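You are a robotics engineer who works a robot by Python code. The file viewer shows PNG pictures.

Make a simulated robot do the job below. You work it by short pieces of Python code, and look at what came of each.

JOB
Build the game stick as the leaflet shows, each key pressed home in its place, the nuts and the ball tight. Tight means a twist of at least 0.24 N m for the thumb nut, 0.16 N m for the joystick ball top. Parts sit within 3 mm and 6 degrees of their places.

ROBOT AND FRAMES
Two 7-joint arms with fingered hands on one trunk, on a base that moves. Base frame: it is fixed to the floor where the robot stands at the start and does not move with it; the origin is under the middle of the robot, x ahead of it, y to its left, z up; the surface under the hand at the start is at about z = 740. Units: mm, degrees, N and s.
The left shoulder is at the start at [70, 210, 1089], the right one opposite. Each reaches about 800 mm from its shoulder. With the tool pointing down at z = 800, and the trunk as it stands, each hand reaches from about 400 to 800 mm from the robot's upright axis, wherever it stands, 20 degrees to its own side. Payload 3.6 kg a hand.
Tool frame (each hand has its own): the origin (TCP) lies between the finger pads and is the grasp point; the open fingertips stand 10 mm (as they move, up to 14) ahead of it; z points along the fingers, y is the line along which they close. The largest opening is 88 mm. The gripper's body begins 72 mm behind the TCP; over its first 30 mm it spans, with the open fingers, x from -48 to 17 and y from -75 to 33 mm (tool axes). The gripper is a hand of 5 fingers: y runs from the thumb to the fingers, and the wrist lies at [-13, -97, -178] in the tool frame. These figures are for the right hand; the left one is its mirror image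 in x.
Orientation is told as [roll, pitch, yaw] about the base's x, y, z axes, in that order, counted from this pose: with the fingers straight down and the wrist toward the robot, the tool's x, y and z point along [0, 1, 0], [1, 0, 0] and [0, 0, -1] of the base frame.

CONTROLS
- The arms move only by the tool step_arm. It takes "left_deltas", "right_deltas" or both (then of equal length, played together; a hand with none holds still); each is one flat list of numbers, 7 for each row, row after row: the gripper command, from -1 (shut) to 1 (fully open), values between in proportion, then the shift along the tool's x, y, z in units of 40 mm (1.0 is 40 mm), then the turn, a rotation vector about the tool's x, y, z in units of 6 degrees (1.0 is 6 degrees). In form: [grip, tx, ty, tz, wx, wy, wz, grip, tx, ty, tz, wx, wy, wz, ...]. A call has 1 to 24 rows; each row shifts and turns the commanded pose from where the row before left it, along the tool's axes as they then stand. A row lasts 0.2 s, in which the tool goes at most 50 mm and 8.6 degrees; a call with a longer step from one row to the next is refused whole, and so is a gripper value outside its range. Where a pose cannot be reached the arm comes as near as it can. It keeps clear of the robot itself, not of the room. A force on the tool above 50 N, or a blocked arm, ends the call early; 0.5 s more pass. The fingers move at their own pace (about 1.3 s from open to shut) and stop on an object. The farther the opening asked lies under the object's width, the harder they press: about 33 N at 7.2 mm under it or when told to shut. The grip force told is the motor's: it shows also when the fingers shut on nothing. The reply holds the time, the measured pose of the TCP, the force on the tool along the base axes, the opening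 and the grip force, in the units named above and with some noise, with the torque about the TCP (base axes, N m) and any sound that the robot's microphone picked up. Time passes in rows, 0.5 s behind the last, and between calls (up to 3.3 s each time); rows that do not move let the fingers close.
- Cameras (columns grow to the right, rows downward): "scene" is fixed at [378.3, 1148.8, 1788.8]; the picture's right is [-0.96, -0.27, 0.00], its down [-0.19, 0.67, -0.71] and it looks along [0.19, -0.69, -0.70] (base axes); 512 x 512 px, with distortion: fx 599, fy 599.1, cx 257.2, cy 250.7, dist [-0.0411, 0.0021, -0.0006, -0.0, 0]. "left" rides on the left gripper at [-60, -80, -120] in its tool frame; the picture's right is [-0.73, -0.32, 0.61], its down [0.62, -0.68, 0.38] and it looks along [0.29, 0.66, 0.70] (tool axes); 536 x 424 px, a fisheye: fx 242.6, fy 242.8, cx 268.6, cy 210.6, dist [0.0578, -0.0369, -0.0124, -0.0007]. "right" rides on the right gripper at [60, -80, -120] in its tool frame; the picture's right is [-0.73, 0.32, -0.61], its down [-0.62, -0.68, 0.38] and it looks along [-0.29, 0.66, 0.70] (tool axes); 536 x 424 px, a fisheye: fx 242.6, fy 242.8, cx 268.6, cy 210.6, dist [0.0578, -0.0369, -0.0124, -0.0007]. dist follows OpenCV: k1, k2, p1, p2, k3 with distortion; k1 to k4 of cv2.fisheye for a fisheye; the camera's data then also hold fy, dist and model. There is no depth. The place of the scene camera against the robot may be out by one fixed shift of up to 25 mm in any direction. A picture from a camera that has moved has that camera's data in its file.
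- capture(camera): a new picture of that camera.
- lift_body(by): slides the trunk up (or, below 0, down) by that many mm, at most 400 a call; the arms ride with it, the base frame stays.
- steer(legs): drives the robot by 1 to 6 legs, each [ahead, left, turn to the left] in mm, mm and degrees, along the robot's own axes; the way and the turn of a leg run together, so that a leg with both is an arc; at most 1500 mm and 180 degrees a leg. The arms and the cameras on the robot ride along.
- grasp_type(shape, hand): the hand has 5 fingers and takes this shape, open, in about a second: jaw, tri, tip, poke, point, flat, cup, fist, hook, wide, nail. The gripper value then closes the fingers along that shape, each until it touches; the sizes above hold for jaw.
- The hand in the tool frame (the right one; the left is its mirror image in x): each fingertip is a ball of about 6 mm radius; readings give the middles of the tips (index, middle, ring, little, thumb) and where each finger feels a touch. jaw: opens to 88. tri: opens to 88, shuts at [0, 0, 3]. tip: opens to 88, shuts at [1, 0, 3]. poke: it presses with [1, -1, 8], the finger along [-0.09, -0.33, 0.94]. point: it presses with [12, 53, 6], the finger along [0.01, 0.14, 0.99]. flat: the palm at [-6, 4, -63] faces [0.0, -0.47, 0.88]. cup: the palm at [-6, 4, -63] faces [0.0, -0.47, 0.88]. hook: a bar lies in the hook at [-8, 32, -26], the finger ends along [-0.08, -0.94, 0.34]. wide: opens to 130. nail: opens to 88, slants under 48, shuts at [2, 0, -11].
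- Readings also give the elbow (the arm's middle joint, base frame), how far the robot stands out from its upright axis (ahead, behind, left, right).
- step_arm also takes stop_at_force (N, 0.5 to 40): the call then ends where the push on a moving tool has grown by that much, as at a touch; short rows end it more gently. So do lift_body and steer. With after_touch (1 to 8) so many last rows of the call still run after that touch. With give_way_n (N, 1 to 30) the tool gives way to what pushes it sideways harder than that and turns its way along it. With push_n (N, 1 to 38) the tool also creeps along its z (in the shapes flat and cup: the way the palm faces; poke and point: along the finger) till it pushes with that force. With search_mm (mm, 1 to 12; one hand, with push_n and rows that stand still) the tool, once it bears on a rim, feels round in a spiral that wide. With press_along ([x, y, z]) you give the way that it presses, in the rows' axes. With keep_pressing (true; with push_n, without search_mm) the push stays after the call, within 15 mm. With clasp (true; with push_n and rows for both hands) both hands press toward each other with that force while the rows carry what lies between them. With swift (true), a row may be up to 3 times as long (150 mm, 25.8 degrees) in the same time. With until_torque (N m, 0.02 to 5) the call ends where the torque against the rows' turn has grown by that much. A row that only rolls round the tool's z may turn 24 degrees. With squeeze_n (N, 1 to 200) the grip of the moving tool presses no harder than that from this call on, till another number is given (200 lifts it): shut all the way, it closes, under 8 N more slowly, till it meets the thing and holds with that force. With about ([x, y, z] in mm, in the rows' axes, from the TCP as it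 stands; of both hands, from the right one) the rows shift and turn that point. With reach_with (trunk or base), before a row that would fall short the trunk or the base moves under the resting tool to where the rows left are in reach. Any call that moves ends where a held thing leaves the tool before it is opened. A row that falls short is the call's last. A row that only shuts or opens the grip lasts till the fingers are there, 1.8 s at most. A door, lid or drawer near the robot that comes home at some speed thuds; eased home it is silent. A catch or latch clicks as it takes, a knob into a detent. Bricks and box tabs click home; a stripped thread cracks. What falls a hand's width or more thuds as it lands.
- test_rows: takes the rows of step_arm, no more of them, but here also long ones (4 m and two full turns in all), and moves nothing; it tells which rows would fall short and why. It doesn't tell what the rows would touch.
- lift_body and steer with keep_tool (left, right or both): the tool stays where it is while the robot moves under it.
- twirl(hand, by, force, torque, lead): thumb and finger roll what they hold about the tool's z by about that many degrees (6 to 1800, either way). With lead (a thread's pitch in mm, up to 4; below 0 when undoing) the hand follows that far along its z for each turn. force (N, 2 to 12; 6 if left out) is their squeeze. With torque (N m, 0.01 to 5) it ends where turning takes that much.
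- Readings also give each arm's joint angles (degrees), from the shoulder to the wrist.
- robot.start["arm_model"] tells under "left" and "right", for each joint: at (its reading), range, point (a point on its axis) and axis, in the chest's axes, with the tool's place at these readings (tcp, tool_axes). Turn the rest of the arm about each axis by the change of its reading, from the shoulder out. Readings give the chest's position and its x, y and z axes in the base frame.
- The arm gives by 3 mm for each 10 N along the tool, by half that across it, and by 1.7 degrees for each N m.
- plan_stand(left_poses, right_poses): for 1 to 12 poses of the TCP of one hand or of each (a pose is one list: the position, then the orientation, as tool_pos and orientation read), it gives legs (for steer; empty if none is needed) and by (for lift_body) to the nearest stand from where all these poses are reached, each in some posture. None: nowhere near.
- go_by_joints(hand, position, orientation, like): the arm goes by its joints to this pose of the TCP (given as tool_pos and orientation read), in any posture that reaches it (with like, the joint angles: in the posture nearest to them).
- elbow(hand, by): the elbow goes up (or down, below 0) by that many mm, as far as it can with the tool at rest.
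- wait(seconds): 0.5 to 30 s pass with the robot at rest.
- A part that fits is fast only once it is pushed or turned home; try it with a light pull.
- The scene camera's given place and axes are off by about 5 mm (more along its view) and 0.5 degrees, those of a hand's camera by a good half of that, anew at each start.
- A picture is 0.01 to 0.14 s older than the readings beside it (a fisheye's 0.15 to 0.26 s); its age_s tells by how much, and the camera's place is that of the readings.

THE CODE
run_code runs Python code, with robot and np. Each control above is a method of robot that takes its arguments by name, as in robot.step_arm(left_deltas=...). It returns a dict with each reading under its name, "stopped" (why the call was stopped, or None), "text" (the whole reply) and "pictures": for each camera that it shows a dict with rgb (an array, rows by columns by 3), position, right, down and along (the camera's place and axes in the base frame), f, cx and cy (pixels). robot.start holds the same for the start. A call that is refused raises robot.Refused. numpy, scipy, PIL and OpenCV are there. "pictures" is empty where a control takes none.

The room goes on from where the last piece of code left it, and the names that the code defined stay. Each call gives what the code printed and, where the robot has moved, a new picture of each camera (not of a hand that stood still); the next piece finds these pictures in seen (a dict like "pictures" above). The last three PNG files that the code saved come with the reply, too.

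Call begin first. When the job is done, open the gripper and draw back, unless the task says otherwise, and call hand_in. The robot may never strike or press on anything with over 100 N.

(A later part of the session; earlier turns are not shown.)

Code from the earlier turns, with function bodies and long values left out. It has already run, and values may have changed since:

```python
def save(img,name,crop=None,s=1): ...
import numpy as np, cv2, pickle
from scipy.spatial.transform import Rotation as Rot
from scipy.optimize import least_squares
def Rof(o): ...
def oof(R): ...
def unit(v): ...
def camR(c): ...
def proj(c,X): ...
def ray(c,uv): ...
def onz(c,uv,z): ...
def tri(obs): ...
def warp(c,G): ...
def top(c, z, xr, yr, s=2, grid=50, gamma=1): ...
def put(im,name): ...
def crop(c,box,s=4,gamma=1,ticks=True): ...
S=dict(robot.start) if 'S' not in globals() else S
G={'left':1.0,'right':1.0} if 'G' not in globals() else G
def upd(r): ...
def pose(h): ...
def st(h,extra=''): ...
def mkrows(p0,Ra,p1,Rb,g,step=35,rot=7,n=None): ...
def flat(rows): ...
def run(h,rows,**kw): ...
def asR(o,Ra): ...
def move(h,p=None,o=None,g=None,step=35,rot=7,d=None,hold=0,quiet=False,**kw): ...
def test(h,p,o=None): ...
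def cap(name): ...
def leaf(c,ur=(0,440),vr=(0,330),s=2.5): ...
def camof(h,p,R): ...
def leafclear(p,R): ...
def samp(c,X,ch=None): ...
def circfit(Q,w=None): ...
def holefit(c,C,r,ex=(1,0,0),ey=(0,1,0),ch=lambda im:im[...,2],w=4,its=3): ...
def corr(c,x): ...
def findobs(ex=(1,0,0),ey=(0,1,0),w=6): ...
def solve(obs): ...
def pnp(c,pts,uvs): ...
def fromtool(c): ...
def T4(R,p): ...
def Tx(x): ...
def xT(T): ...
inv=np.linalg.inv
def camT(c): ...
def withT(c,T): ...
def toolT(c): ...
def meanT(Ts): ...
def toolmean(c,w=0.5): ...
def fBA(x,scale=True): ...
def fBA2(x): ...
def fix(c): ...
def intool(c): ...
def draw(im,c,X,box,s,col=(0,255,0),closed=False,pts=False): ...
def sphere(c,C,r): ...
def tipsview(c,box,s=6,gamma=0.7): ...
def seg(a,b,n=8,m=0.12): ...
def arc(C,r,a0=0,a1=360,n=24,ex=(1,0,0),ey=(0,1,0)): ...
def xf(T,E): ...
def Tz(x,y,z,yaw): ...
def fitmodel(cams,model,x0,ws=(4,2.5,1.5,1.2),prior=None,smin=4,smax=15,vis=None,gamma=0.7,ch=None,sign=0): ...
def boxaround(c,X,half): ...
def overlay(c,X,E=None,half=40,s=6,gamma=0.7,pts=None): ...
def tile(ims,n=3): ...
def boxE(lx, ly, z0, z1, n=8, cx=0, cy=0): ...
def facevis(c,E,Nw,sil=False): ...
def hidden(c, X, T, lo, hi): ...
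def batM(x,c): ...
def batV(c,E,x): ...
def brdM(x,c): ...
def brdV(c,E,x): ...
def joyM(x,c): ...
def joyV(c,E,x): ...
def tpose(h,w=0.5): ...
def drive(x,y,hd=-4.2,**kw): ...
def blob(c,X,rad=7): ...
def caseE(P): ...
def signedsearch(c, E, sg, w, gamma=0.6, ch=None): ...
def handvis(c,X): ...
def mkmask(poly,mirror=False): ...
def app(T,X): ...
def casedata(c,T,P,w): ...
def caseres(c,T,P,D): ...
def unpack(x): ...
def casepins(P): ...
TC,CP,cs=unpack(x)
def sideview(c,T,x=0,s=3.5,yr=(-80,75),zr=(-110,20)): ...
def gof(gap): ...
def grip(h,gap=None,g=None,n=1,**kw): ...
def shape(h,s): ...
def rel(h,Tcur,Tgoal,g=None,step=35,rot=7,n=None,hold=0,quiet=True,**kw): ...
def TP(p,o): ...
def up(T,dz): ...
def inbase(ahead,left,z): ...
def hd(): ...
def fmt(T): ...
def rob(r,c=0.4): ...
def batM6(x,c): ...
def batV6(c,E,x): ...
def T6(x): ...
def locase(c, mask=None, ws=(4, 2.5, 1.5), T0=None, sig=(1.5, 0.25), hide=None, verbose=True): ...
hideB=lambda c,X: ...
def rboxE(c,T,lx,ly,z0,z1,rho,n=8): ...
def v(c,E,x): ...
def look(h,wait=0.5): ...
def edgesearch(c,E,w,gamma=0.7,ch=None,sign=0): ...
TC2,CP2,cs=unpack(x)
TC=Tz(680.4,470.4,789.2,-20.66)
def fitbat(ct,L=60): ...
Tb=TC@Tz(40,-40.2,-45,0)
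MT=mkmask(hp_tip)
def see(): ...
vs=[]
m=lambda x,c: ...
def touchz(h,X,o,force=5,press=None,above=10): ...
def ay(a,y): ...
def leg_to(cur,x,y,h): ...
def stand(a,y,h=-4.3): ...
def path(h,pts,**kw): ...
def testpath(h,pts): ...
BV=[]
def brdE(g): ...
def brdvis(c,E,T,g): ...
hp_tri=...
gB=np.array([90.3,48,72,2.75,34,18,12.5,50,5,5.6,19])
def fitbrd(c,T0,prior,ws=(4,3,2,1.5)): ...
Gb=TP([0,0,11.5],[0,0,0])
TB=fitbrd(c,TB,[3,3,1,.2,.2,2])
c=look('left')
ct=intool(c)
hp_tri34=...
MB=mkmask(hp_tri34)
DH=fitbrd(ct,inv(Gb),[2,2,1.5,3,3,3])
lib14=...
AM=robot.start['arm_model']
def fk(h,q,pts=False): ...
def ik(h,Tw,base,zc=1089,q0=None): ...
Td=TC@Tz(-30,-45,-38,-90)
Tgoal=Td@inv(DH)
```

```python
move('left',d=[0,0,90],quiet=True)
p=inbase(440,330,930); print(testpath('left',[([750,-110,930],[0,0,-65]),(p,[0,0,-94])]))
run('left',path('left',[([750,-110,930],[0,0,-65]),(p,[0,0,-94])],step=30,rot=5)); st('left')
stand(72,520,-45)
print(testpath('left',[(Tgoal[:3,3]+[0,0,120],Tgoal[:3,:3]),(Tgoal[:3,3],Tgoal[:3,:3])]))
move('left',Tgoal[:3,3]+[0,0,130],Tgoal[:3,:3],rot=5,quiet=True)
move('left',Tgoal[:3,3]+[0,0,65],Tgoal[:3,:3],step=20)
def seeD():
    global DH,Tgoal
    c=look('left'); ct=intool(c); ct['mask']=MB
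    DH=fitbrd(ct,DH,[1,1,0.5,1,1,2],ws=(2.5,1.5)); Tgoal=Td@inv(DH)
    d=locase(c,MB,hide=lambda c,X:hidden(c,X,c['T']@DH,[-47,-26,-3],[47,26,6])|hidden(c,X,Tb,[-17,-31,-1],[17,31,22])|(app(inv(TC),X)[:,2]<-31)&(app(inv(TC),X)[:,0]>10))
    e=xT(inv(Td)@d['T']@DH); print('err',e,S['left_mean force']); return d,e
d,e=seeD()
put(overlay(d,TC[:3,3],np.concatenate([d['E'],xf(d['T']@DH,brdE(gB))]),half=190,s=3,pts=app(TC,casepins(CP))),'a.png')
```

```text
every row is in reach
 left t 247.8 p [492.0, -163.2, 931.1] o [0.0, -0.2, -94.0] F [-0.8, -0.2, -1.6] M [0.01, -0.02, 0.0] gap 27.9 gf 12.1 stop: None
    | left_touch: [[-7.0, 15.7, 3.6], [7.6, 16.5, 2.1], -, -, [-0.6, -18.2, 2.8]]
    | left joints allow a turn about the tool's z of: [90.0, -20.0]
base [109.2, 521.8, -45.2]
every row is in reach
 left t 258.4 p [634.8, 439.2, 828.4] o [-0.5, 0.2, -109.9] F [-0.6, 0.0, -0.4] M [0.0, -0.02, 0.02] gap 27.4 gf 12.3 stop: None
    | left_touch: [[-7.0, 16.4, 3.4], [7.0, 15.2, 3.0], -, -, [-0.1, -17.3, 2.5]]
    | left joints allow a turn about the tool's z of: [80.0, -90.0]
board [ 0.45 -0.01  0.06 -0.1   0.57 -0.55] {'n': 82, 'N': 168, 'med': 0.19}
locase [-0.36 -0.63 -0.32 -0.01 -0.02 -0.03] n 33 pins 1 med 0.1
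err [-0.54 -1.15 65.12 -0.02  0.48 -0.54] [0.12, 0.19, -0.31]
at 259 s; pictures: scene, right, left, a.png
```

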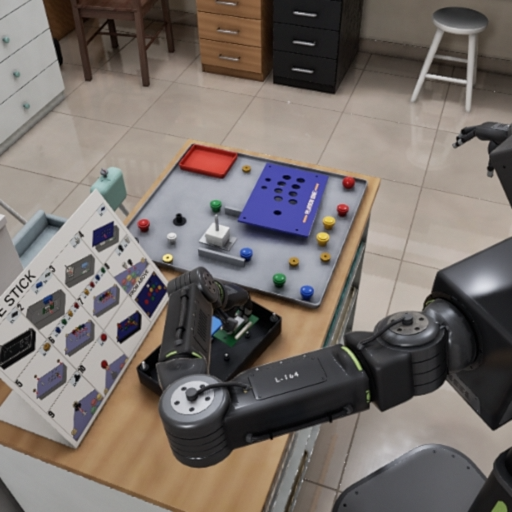

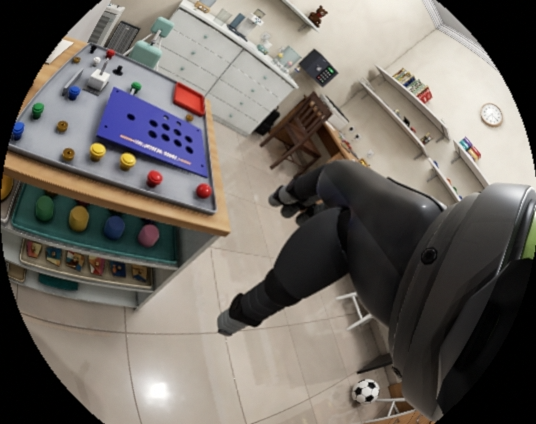

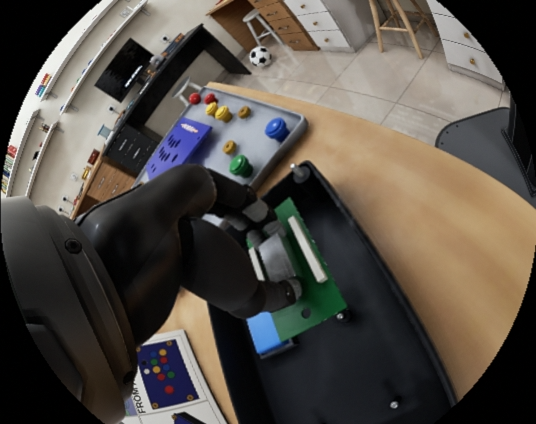

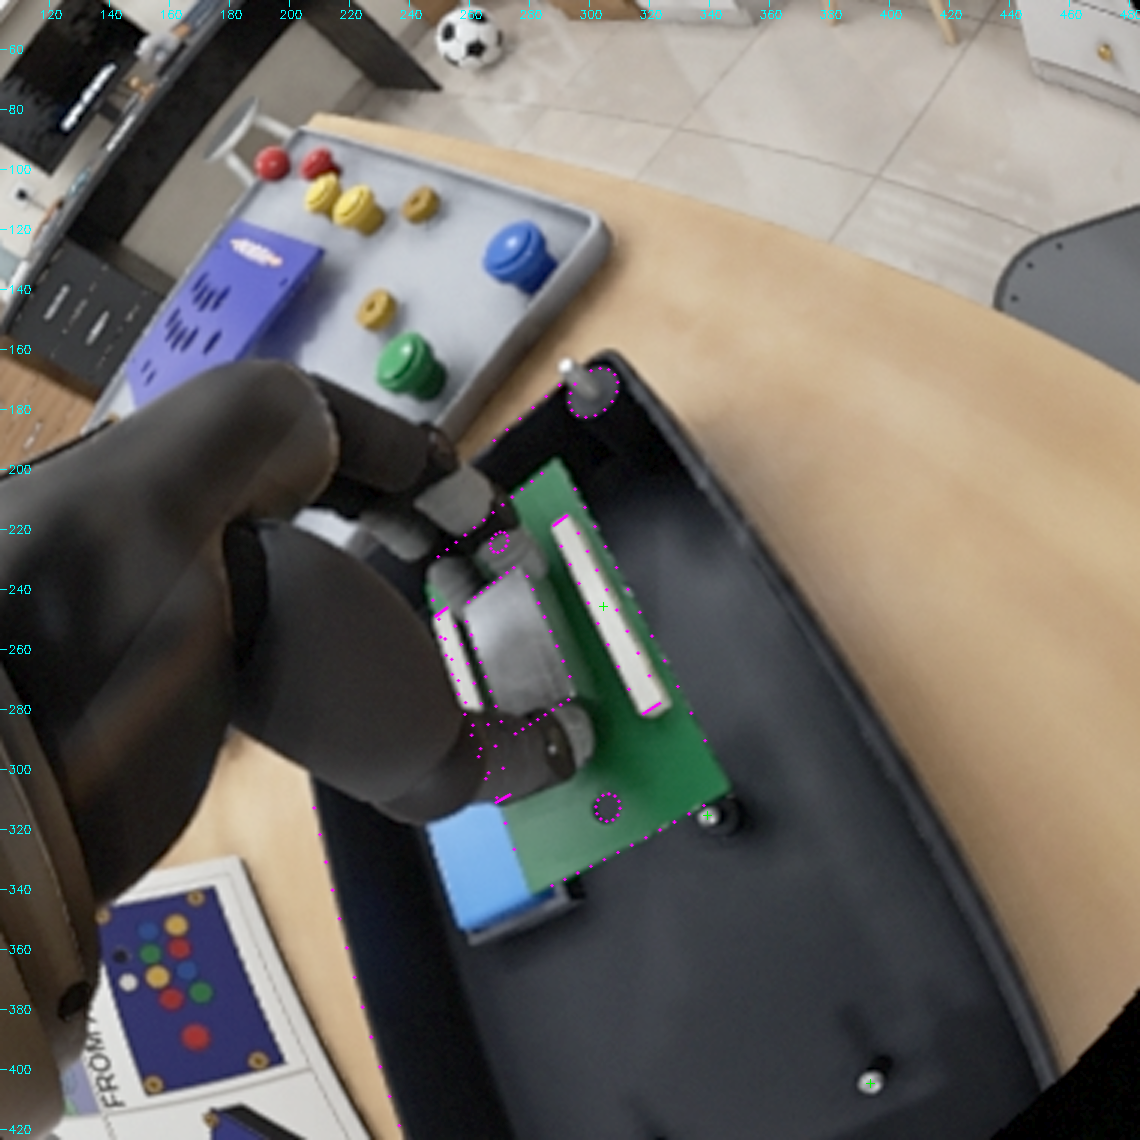

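```python
lib15=r'''
def caseE(P):
    E=[];sg=[]
    for sx in (-1,1):
        for sy in (-1,1):
            E.append(arc([68*sx,126*sy,0],P['rp'],n=16)); sg+=[-1]*16
    def loop(a,b,z):
        for p,q in (([a,-b],[a,b]),([a,b],[-a,b]),([-a,b],[-a,-b]),([-a,-b],[a,-b])):
            E.append(seg(p+[z],q+[z],24,0.07)); sg.extend([1]*24)
    loop(P['ax'],P['ay'],P['zr'])
    for t,s in ((P['kt'],-1),(-P['kt'],1)):
        a,b=P['ka']+t,P['kb']+t; o=np.array([P['kx'],P['ky'],P['kz']])
        for p,q,n in (([a,-b],[a,-14],4),([a,14],[a,b],4),([a,b],[-a,b],8),([-a,b],[-a,14],4),([-a,-14],[-a,-b],4),([-a,-b],[a,-b],8)):
            E.append(seg(o+(p+[0]),o+(q+[0]),n,0.2 if n==4 else 0.12)); sg+=[s]*n
    loop(P['ax2'],P['ay2'],P['z2'])
    return np.concatenate(E),np.array(sg)
def casedata(c,T,P,w):
    E,sg=caseE(P); E=xf(T,E); q,nn,s=signedsearch(c,E,sg,w)
    ok=handvis(c,E[:,0])&(s>3)
    out=np.cross(E[:,1],[0,0,1.]); side=((c['position']-E[:,0])*out).sum(1)
    ok[64:160]&=(side[64:160]<-1)&(s[64:160]>15); ok[224:]&=(side[224:]>3)&(s[224:]>12)
    X=app(T,casepins(P)); b=[blob(c,x,5) if v else None for x,v in zip(X,handvis(c,X))]
    return q,nn,ok*np.clip(s/8,0,1),b
'''
open('lib15.py','w').write(lib15); exec(lib15)
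CP.update(ax2=82.,ay2=140.,z2=-48.5)
cs2=cs+[locase(c,MT,verbose=False) for c in vs]
for w in (4,2):
    D=[casedata(c,TC,CP,w) for c in cs2]
    s=least_squares(lambda x:np.concatenate([rob(caseres(c,TC,{**CP,'ax2':x[0],'z2':x[1]},dd),w/4) for c,dd in zip(cs2,D)]),[CP['ax2'],CP['z2']]); CP.update(ax2=s.x[0],z2=s.x[1]); print(s.x,[int((dd[2][224:]>0).sum()) for dd in D])
def seeD():
    global DH,Tgoal
    c=look('left'); ct=intool(c); ct['mask']=MB
    DH=fitbrd(ct,DH,[1,1,0.5,1,1,2],ws=(2.5,1.5)); Tgoal=Td@inv(DH)
    d=locase(c,MB,hide=lambda c,X:hidden(c,X,c['T']@DH,[-46,-25,-2],[46,25,1])|hidden(c,X,Tb,[-17,-31,-1],[17,31,22])|(app(inv(TC),X)[:,2]<-31)&(app(inv(TC),X)[:,2]>-33))
    e=xT(inv(Td)@d['T']@DH); print('err',e,S['left_mean force']); return d,e
d,e=seeD()
rel('left',d['T'],up(Tgoal,35),step=10); d,e=seeD()
rel('left',d['T'],up(Tgoal,16),step=5,stop_at_force=2.5); d,e=seeD()
put(overlay(d,TC[:3,3],np.concatenate([d['E'],xf(d['T']@DH,brdE(gB))]),half=190,s=3,pts=app(TC,casepins(CP))),'a.png')
put(overlay(d,app(TC,[-30,-9,-25]),None,half=30,s=12,pts=app(TC,casepins(CP))),'b.png')
```

```text
[ 81.92 -27.11] [0, 24, 0, 0, 24, 0, 0, 0, 24]
[ 82.05 -22.5 ] [0, 23, 0, 0, 24, 0, 0, 0, 24]
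board [-0.01 -0.05  0.01 -0.04  0.09  0.1 ] {'n': 82, 'N': 168, 'med': 0.2}
locase [-0.28 -0.41 -0.18 -0.01  0.06 -0.08] n 52 pins 2 med 0.18
err [-0.34 -1.1  65.09  0.02  0.57 -0.39] [-0.46, 0.19, -0.4]
board [ 0.22  0.17 -0.27  0.18 -0.04  0.01] {'n': 83, 'N': 168, 'med': 0.22}
locase [-0.07 -0.14  0.63 -0.04  0.06 -0.08] n 53 pins 0 med 0.12
err [ 0.76 -0.6  34.66 -0.34  0.18  0.14] [0.02, 0.0, -0.51]
board [-0.1  -0.68 -0.16 -1.53 -0.48  1.16] {'n': 83, 'N': 168, 'med': 0.19}
locase [-0.32 -0.33  0.34 -0.21 -0.04  0.01] n 49 pins 0 med 0.18
err [-0.47 -0.61 15.98 -1.42 -0.46  1.18] [-0.12, -0.04, 0.07]
at 263 s; pictures: scene, left, a.png, b.png
```

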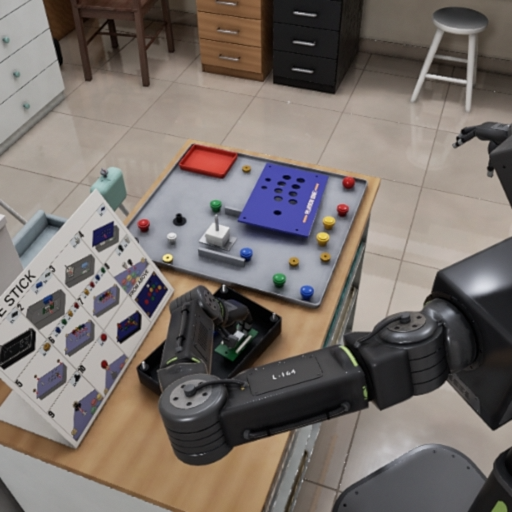

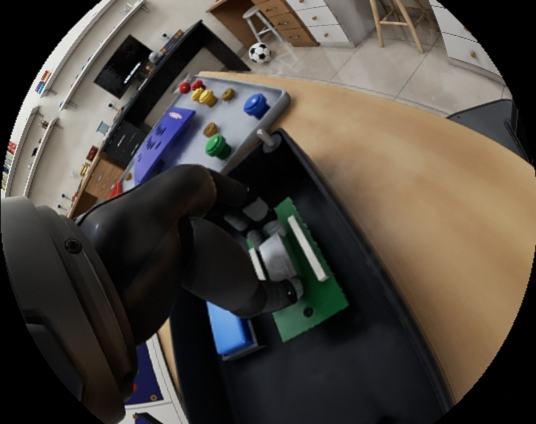

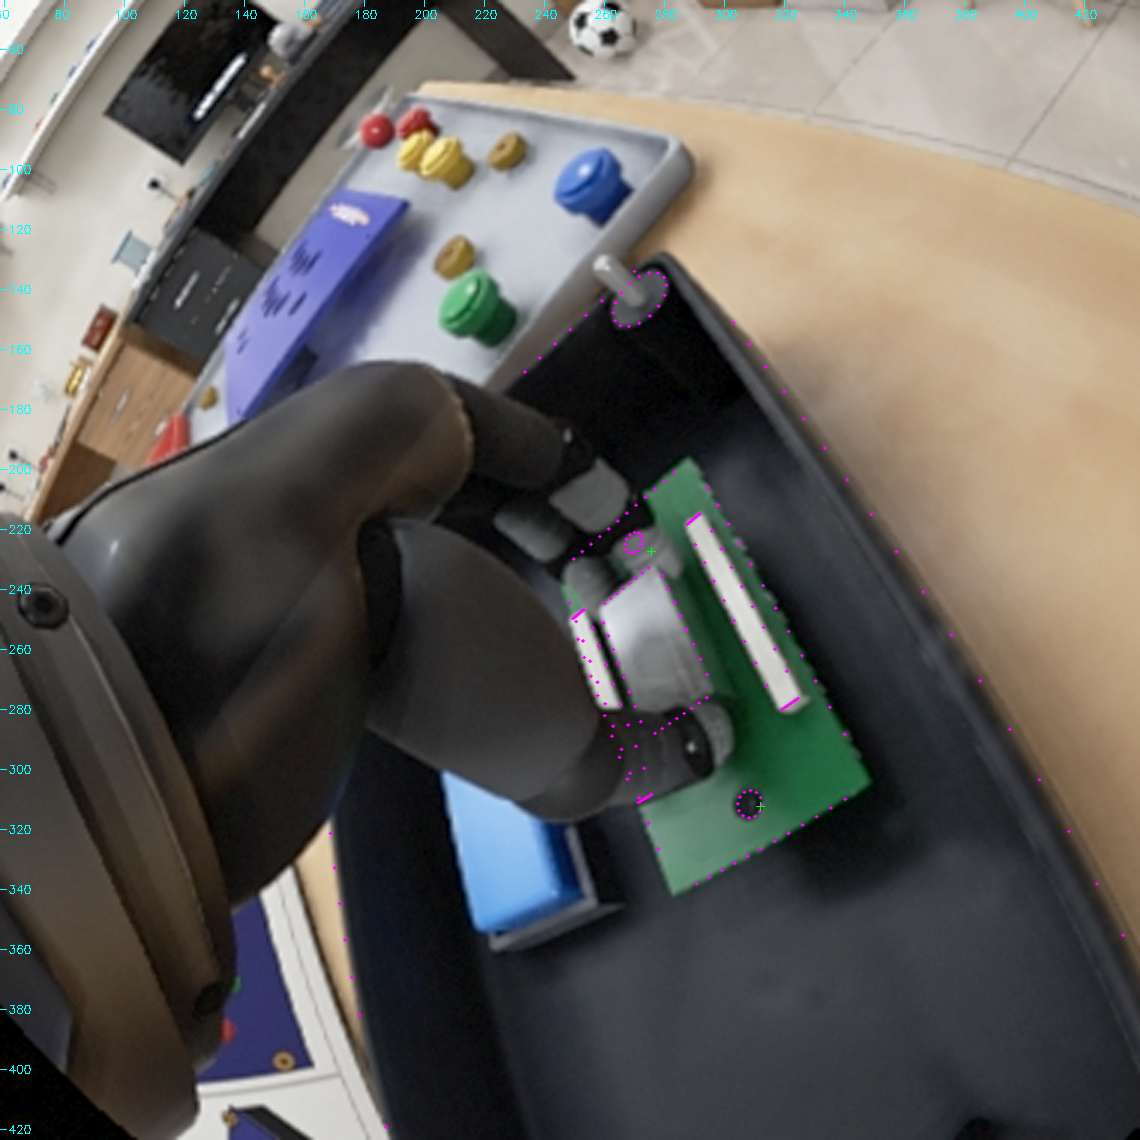

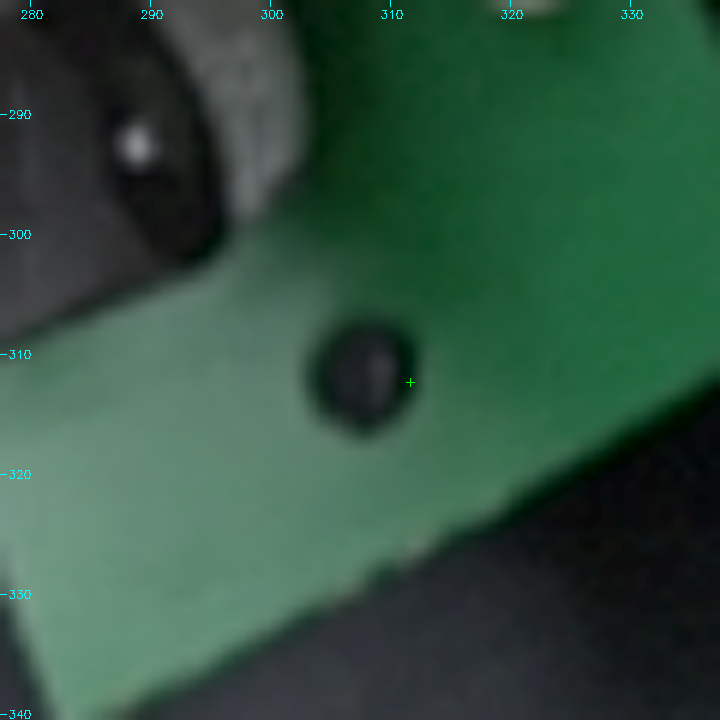

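```python
lib16=r'''
def casedata(c,T,P,w):
    E,sg=caseE(P); E=xf(T,E); q,nn,s=signedsearch(c,E,sg,w)
    ok=handvis(c,E[:,0])&(s>3)
    out=np.cross(E[:,1],[0,0,1.]); side=((c['position']-E[:,0])*out).sum(1)
    ok[64:160]&=(side[64:160]<9)&(s[64:160]>15); ok[224:]=False
    X=app(T,casepins(P)); b=[blob(c,x,5) if v else None for x,v in zip(X,handvis(c,X))]
    return q,nn,ok*np.clip(s/8,0,1),b
'''
open('lib16.py','w').write(lib16); exec(lib16)
d,e=seeD()
Tg2=d['T'].copy()
# correct only x, y and yaw
Tc=Td@Tz(e[0],e[1],0,e[5]); Tg2=Td@inv(Tc)@d['T']
rel('left',d['T'],up(Tg2,-2),step=2); d,e=seeD()
put(overlay(d,TC[:3,3],np.concatenate([d['E'],xf(d['T']@DH,brdE(gB))]),half=190,s=3,pts=app(TC,casepins(CP))),'a.png')
put(overlay(d,app(TC,[-30,-9,-25]),None,half=30,s=12,pts=app(TC,casepins(CP))),'b.png')
```

```text
board [-0.01 -0.02 -0.07 -0.23 -0.02  0.03] {'n': 84, 'N': 168, 'med': 0.2}
locase [ 0.28  1.33  1.17 -0.16 -0.05  0.12] n 46 pins 0 med 0.21
err [ 1.31  1.32 15.44 -1.65 -0.42  1.09] [-0.13, 0.64, -0.07]
board [ 0.1   0.33 -0.12  0.14 -0.38 -0.99] {'n': 84, 'N': 168, 'med': 0.2}
locase [ 0.44  1.94  0.56 -0.07 -0.09  0.22] n 47 pins 0 med 0.25
err [-0.22  0.02 13.08 -1.53 -0.93 -1.32] [-0.19, -0.25, -0.47]
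at 265 s; pictures: scene, a.png, b.png
```

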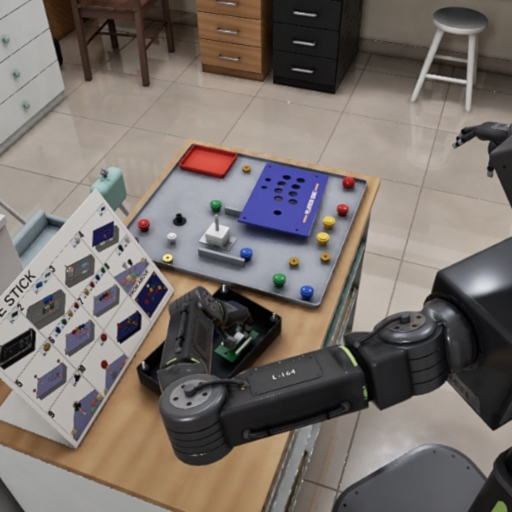

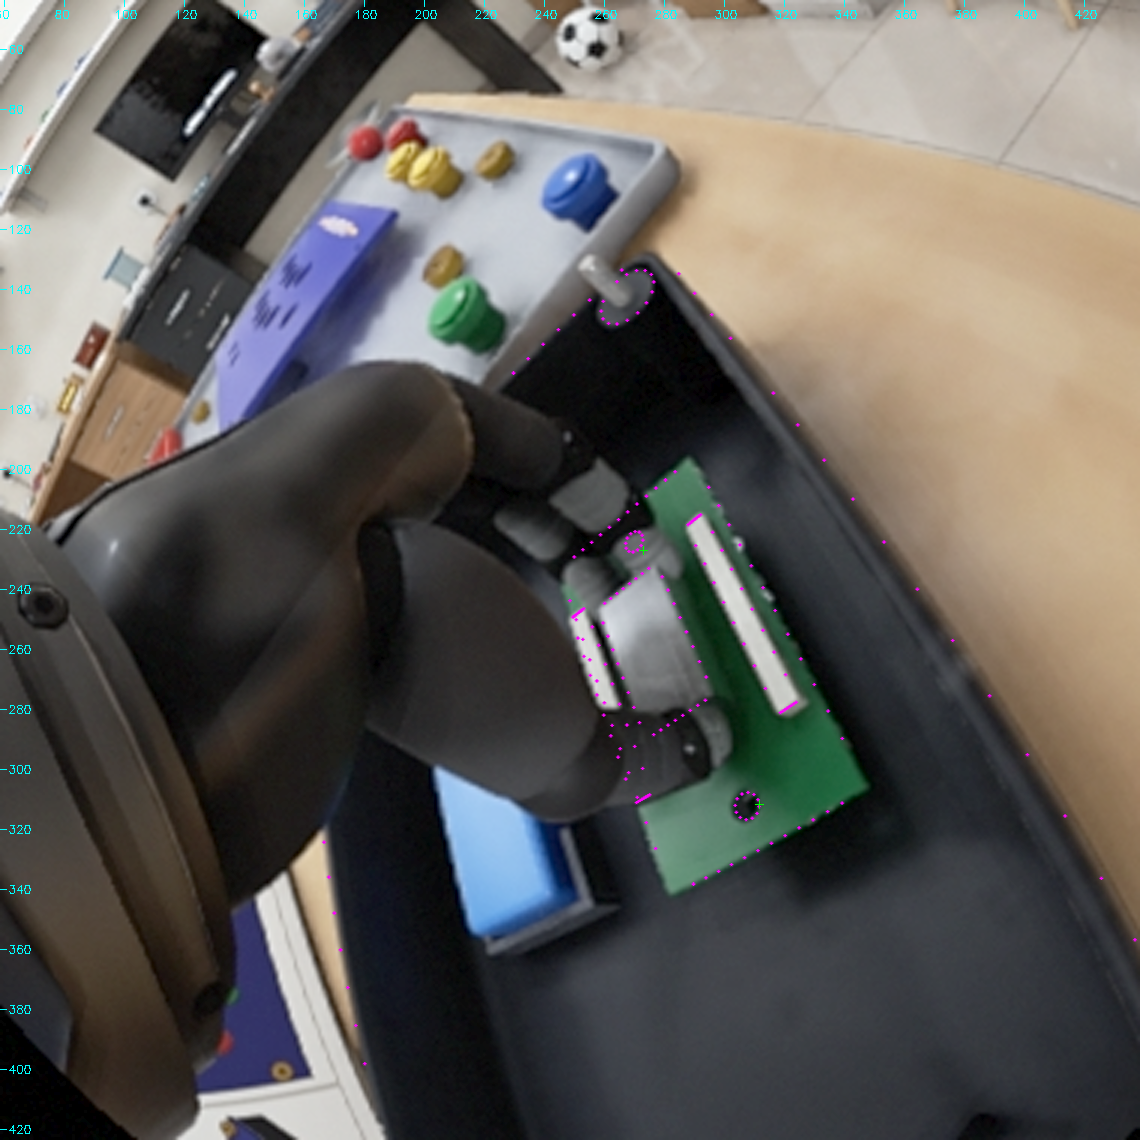

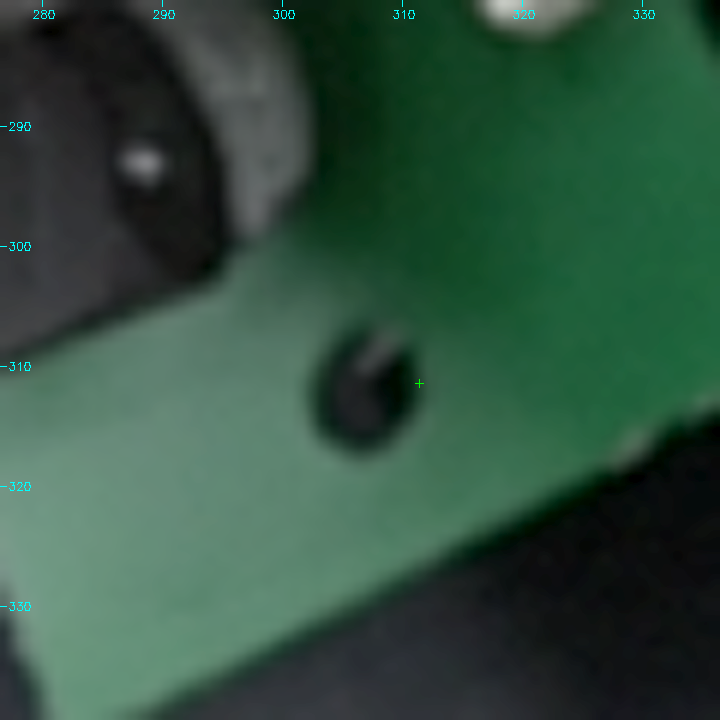

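```python
rel('left',d['T'],up(d['T'],6),step=3)
def wallrays(c,T):
    out=[]
    for name,(ax_,sg,half,hw) in {'back':(0,1,82,140),'front':(0,-1,82,140),'left':(1,1,140,82),'right':(1,-1,140,82)}.items():
        p=np.zeros(3);q=np.zeros(3);p[ax_]=q[ax_]=sg*half;p[1-ax_]=-hw;q[1-ax_]=hw;p[2]=q[2]=-2
        if (ax_==0 and sg==-1) or (ax_==1 and sg==1): p,q=q,p
        E=xf(T,seg(p,q,30,0.12)); co=app(inv(T),c['position'])
        if sg*co[ax_]>half+15: E[:,0,2]-=35
        qq,nn,s=signedsearch(c,E,np.ones(30),6); ok=handvis(c,E[:,0])&(s>20)
        if ok.sum()<8: continue
        r=ray(c,qq[ok])@T[:3,:3]; sl=r[:,ax_]*sg/r[:,2]
        at0=sg*co[ax_]+sl*(0-co[2])-(half-82)
        out.append((name,round(float(np.median(sl)),2),round(float(np.median(at0)),2),round(float(at0.std()),2),int(ok.sum())))
    return out
Z=[]
for c in cs2: Z+=wallrays(c,TC)
for z in sorted(Z,key=lambda z:(z[0],z[1])): print(z)
put(overlay(cs2[4],app(TC,[-82,60,-20]),None,half=90,s=5,gamma=0.45),'a.png')
```

```text
('back', -1.0, 80.62, 0.15, 16)
('back', -0.96, 80.44, 1.41, 29)
('back', -0.87, 80.78, 1.99, 30)
('back', -0.77, 80.85, 2.37, 22)
('back', -0.75, 80.93, 0.13, 21)
('back', -0.59, 81.11, 0.06, 30)
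('back', -0.37, 81.5, 0.47, 30)
('back', -0.37, 81.51, 0.1, 21)
('back', -0.31, 81.6, 0.97, 27)
('front', -0.6, 81.13, 0.04, 8)
('front', -0.5, 81.4, 0.1, 8)
('front', -0.13, 81.85, 0.05, 27)
('front', -0.12, 82.01, 0.08, 28)
('front', -0.11, 82.02, 0.06, 28)
('front', 0.01, 82.41, 0.12, 28)
('front', 0.08, 83.77, 0.06, 30)
('front', 0.12, 87.52, 1.27, 30)
('left', -1.13, 80.19, 0.13, 16)
('left', -1.12, 80.27, 0.15, 30)
('left', -1.07, 80.22, 0.12, 28)
('left', -1.02, 80.3, 0.14, 15)
('left', -0.75, 80.85, 0.1, 20)
('left', -0.68, 80.8, 0.07, 29)
('left', -0.6, 80.93, 0.07, 12)
('right', -1.12, 80.7, 4.29, 30)
('right', -0.86, 80.26, 0.97, 30)
('right', -0.8, 80.74, 1.04, 25)
('right', -0.61, 81.07, 0.48, 26)
('right', -0.48, 81.19, 0.31, 30)
('right', -0.34, 81.45, 0.08, 30)
at 266 s; pictures: scene, left, a.png
```

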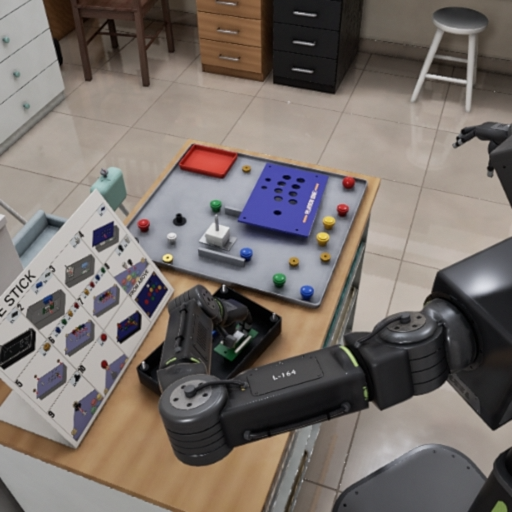

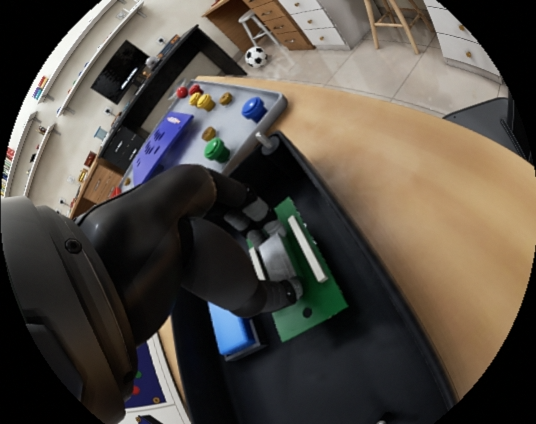

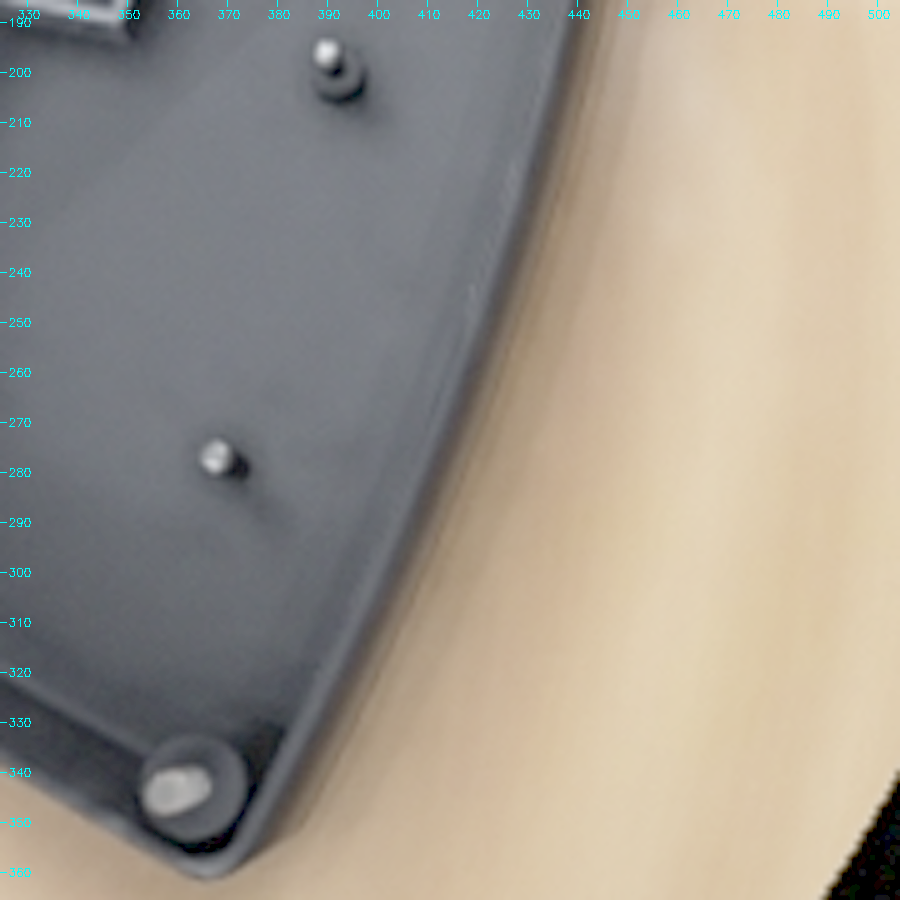

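```python
lib16=lib16.replace('side[64:160]<9','side[64:160]<-1'); open('lib16.py','w').write(lib16); exec(lib16)
def hideD(c,X):
    Xc=app(inv(TC),X)
    inner=(np.abs(Xc[:,0]-40)<17.5)&(np.abs(Xc[:,1]+40)<31.5)
    return hidden(c,X,c['T']@DH,[-46,-25,-2],[46,25,1])|hidden(c,X,Tb,[-16,-30,-1],[16,30,21])|inner
def seeD():
    global DH,Tgoal
    c=look('left'); ct=intool(c); ct['mask']=MB
    DH=fitbrd(ct,DH,[1,1,0.5,1,1,2],ws=(2.5,1.5)); Tgoal=Td@inv(DH)
    d=locase(c,MB,hide=hideD,sig=(1.0,0.15))
    e=xT(inv(Td)@d['T']@DH); print('err',e,'holes',(app(inv(Td)@d['T']@DH,[[36,0,0],[-36,0,0]])-[[36,0,0],[-36,0,0]]).ravel(),S['left_mean force']); return d,e
d,e=seeD()
rel('left',d['T'],up(d['T'],6),step=3)
d,e=seeD()
put(overlay(d,TC[:3,3],np.concatenate([d['E'],xf(d['T']@DH,brdE(gB))]),half=190,s=3,pts=app(TC,casepins(CP))),'a.png')
put(overlay(d,app(d['T']@DH,[0,0,0]),xf(d['T']@DH,brdE(gB)),half=80,s=7),'b.png')
```

```text
board [ 0.02  0.03 -0.01  0.1   0.06  0.03] {'n': 84, 'N': 168, 'med': 0.17}
locase [-0.84  0.86  0.15 -0.06 -0.04  0.06] n 42 pins 0 med 0.14
err [-2.38 -0.56 19.38 -1.42 -0.82 -1.11] holes [-2.39 -1.25 19.9  -2.37  0.13 18.85] [-0.14, -0.09, -0.16]
board [ 0.02  0.01 -0.08 -0.01 -0.07  0.04] {'n': 84, 'N': 168, 'med': 0.17}
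locase [-0.03 -0.27 -0.27 -0.05 -0.02  0.04] n 44 pins 0 med 0.13
err [-2.26 -0.79 25.87 -1.41 -0.91 -1.16] holes [-2.27 -1.51 26.45 -2.25 -0.07 25.29] [0.12, 0.07, -0.33]
at 268 s; pictures: scene, left, a.png, b.png
```

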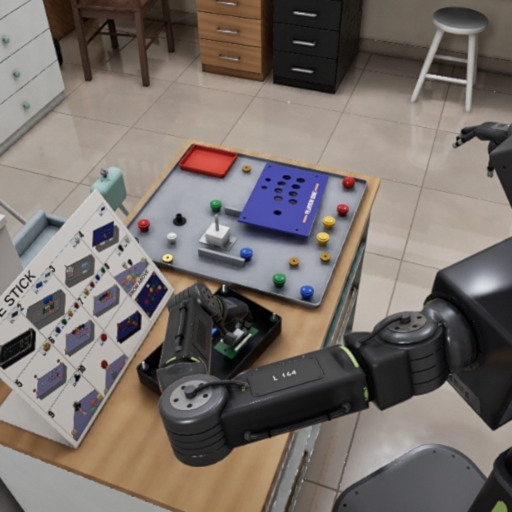

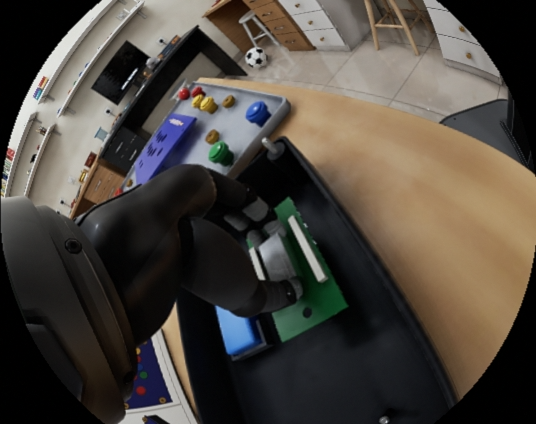

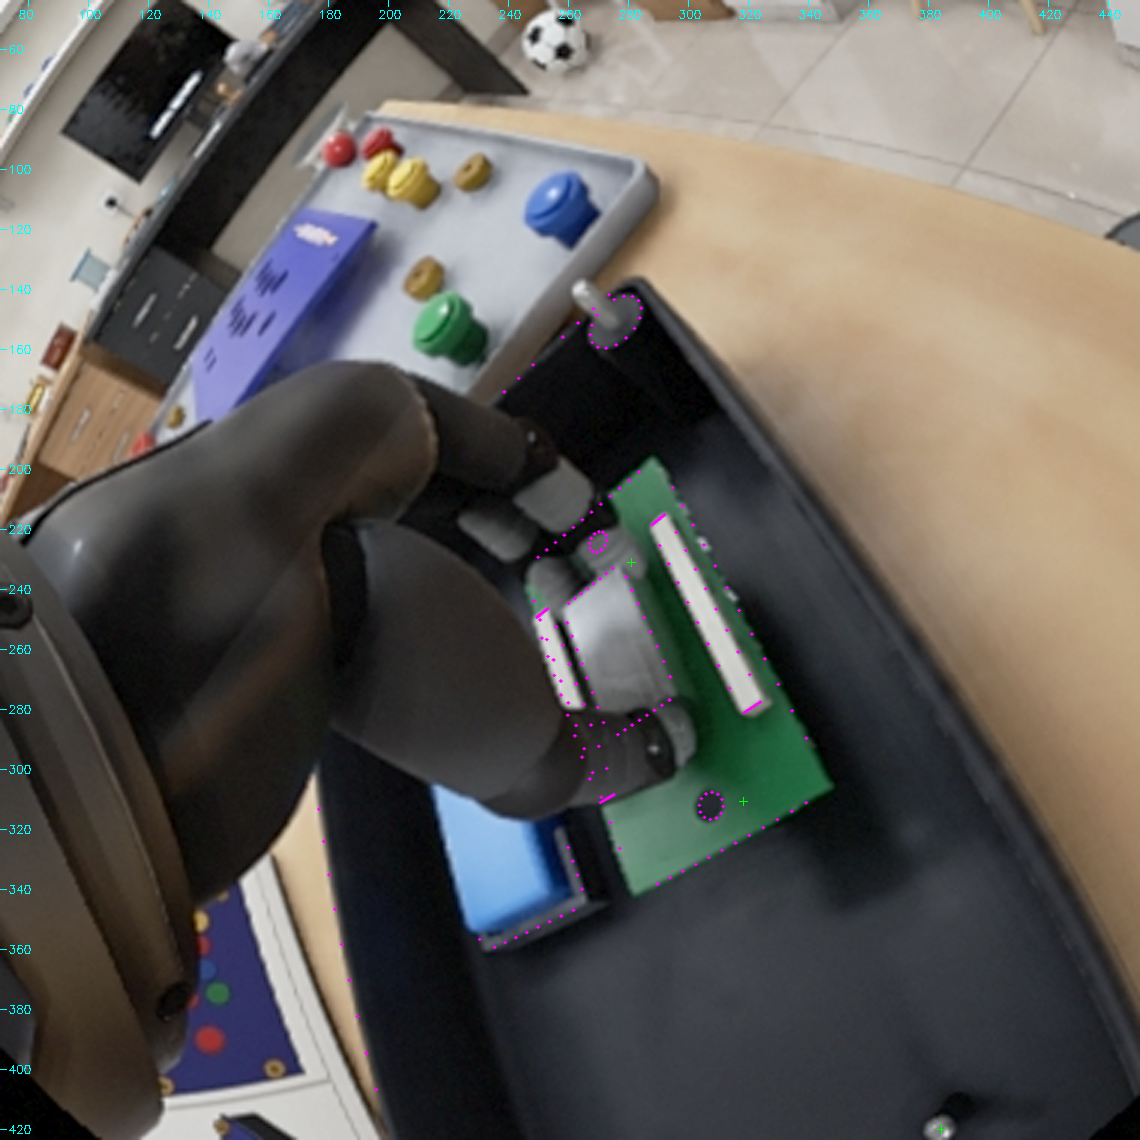

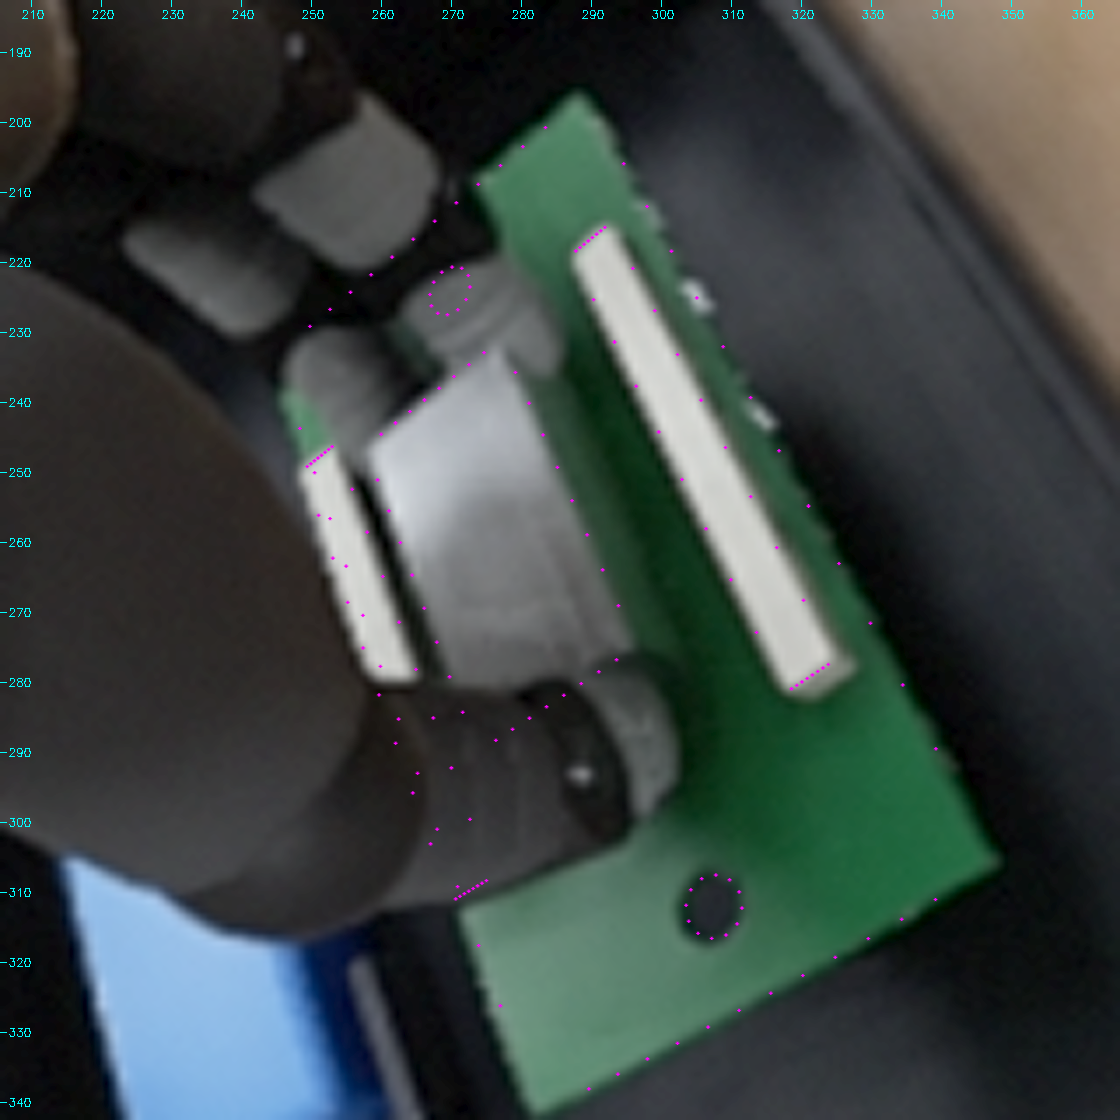

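```python
def corr_xyyaw(d,Tobj,e,z): 
    Tc=Tobj@Tz(e[0],e[1],e[2],e[5]); return up(Tobj,z)@inv(Tc)@d['T']
rel('left',d['T'],corr_xyyaw(d,Td,e,18),step=3)
for i in range(3):
    d,e=seeD()
    if np.abs(e[:2]).max()<0.35 and abs(e[5])<0.5: break
    rel('left',d['T'],corr_xyyaw(d,Td,e,16),step=3)
rel('left',d['T'],corr_xyyaw(d,Td,e,-1),step=1.5,stop_at_force=2.5,quiet=False)
d,e=seeD()
put(overlay(d,app(d['T']@DH,[0,0,0]),xf(d['T']@DH,brdE(gB)),half=80,s=7,pts=app(TC,casepins(CP))),'b.png')
```

```text
board [ 0.04  0.44  0.01  0.19  0.14 -0.42] {'n': 83, 'N': 168, 'med': 0.17}
locase [ 0.2  -0.33  0.14 -0.08 -0.08  0.01] n 45 pins 0 med 0.17
err [ 0.12  0.86 18.27 -1.33 -0.79 -0.02] holes [ 0.11  0.86 18.77  0.12  0.87 17.77] [0.08, 0.28, -0.15]
board [-0.04 -0.18 -0.05  0.11 -0.14  0.58] {'n': 83, 'N': 168, 'med': 0.19}
locase [-0.64 -0.84 -0.81 -0.05 -0.03  0.03] n 42 pins 0 med 0.18
err [ 0.69 -0.65 15.56 -1.22 -0.91  0.49] holes [ 0.69 -0.33 16.13  0.7  -0.97 15.  ] [0.09, -0.05, 0.05]
board [-0.    0.15  0.11  0.24 -0.07 -0.45] {'n': 83, 'N': 168, 'med': 0.17}
locase [ 0.03  0.76  0.2  -0.07 -0.05  0.04] n 44 pins 0 med 0.13
err [-0.78  0.03 15.36 -1.04 -0.99 -0.46] holes [-0.79 -0.26 15.99 -0.78  0.31 14.74] [-0.23, -0.02, -0.26]
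 left t 275.1 p [635.5, 436.9, 765.0] o [-0.4, -0.5, -109.4] F [0.6, 0.8, 0.4] M [0.02, -0.01, 0.01] gap 28.0 gf 11.8 stop: None
    | left_touch: [[-7.9, 16.3, 3.4], [8.4, 15.7, 2.9], -, -, [-0.8, -19.2, 2.9]]
    | left joints allow a turn about the tool's z of: [110.0, -20.0]
board [ 0.01  0.19 -0.45 -0.06  0.05  0.16] {'n': 83, 'N': 168, 'med': 0.15}
locase [-0.72  0.09  0.49  0.04  0.02  0.03] n 42 pins 1 med 0.13
err [ 1.28  0.59  0.34 -0.79 -1.06  0.28] holes [ 1.27  0.76  1.    1.28  0.41 -0.33] [0.07, 0.88, 0.79]
at 276 s; pictures: scene, left, b.png
```

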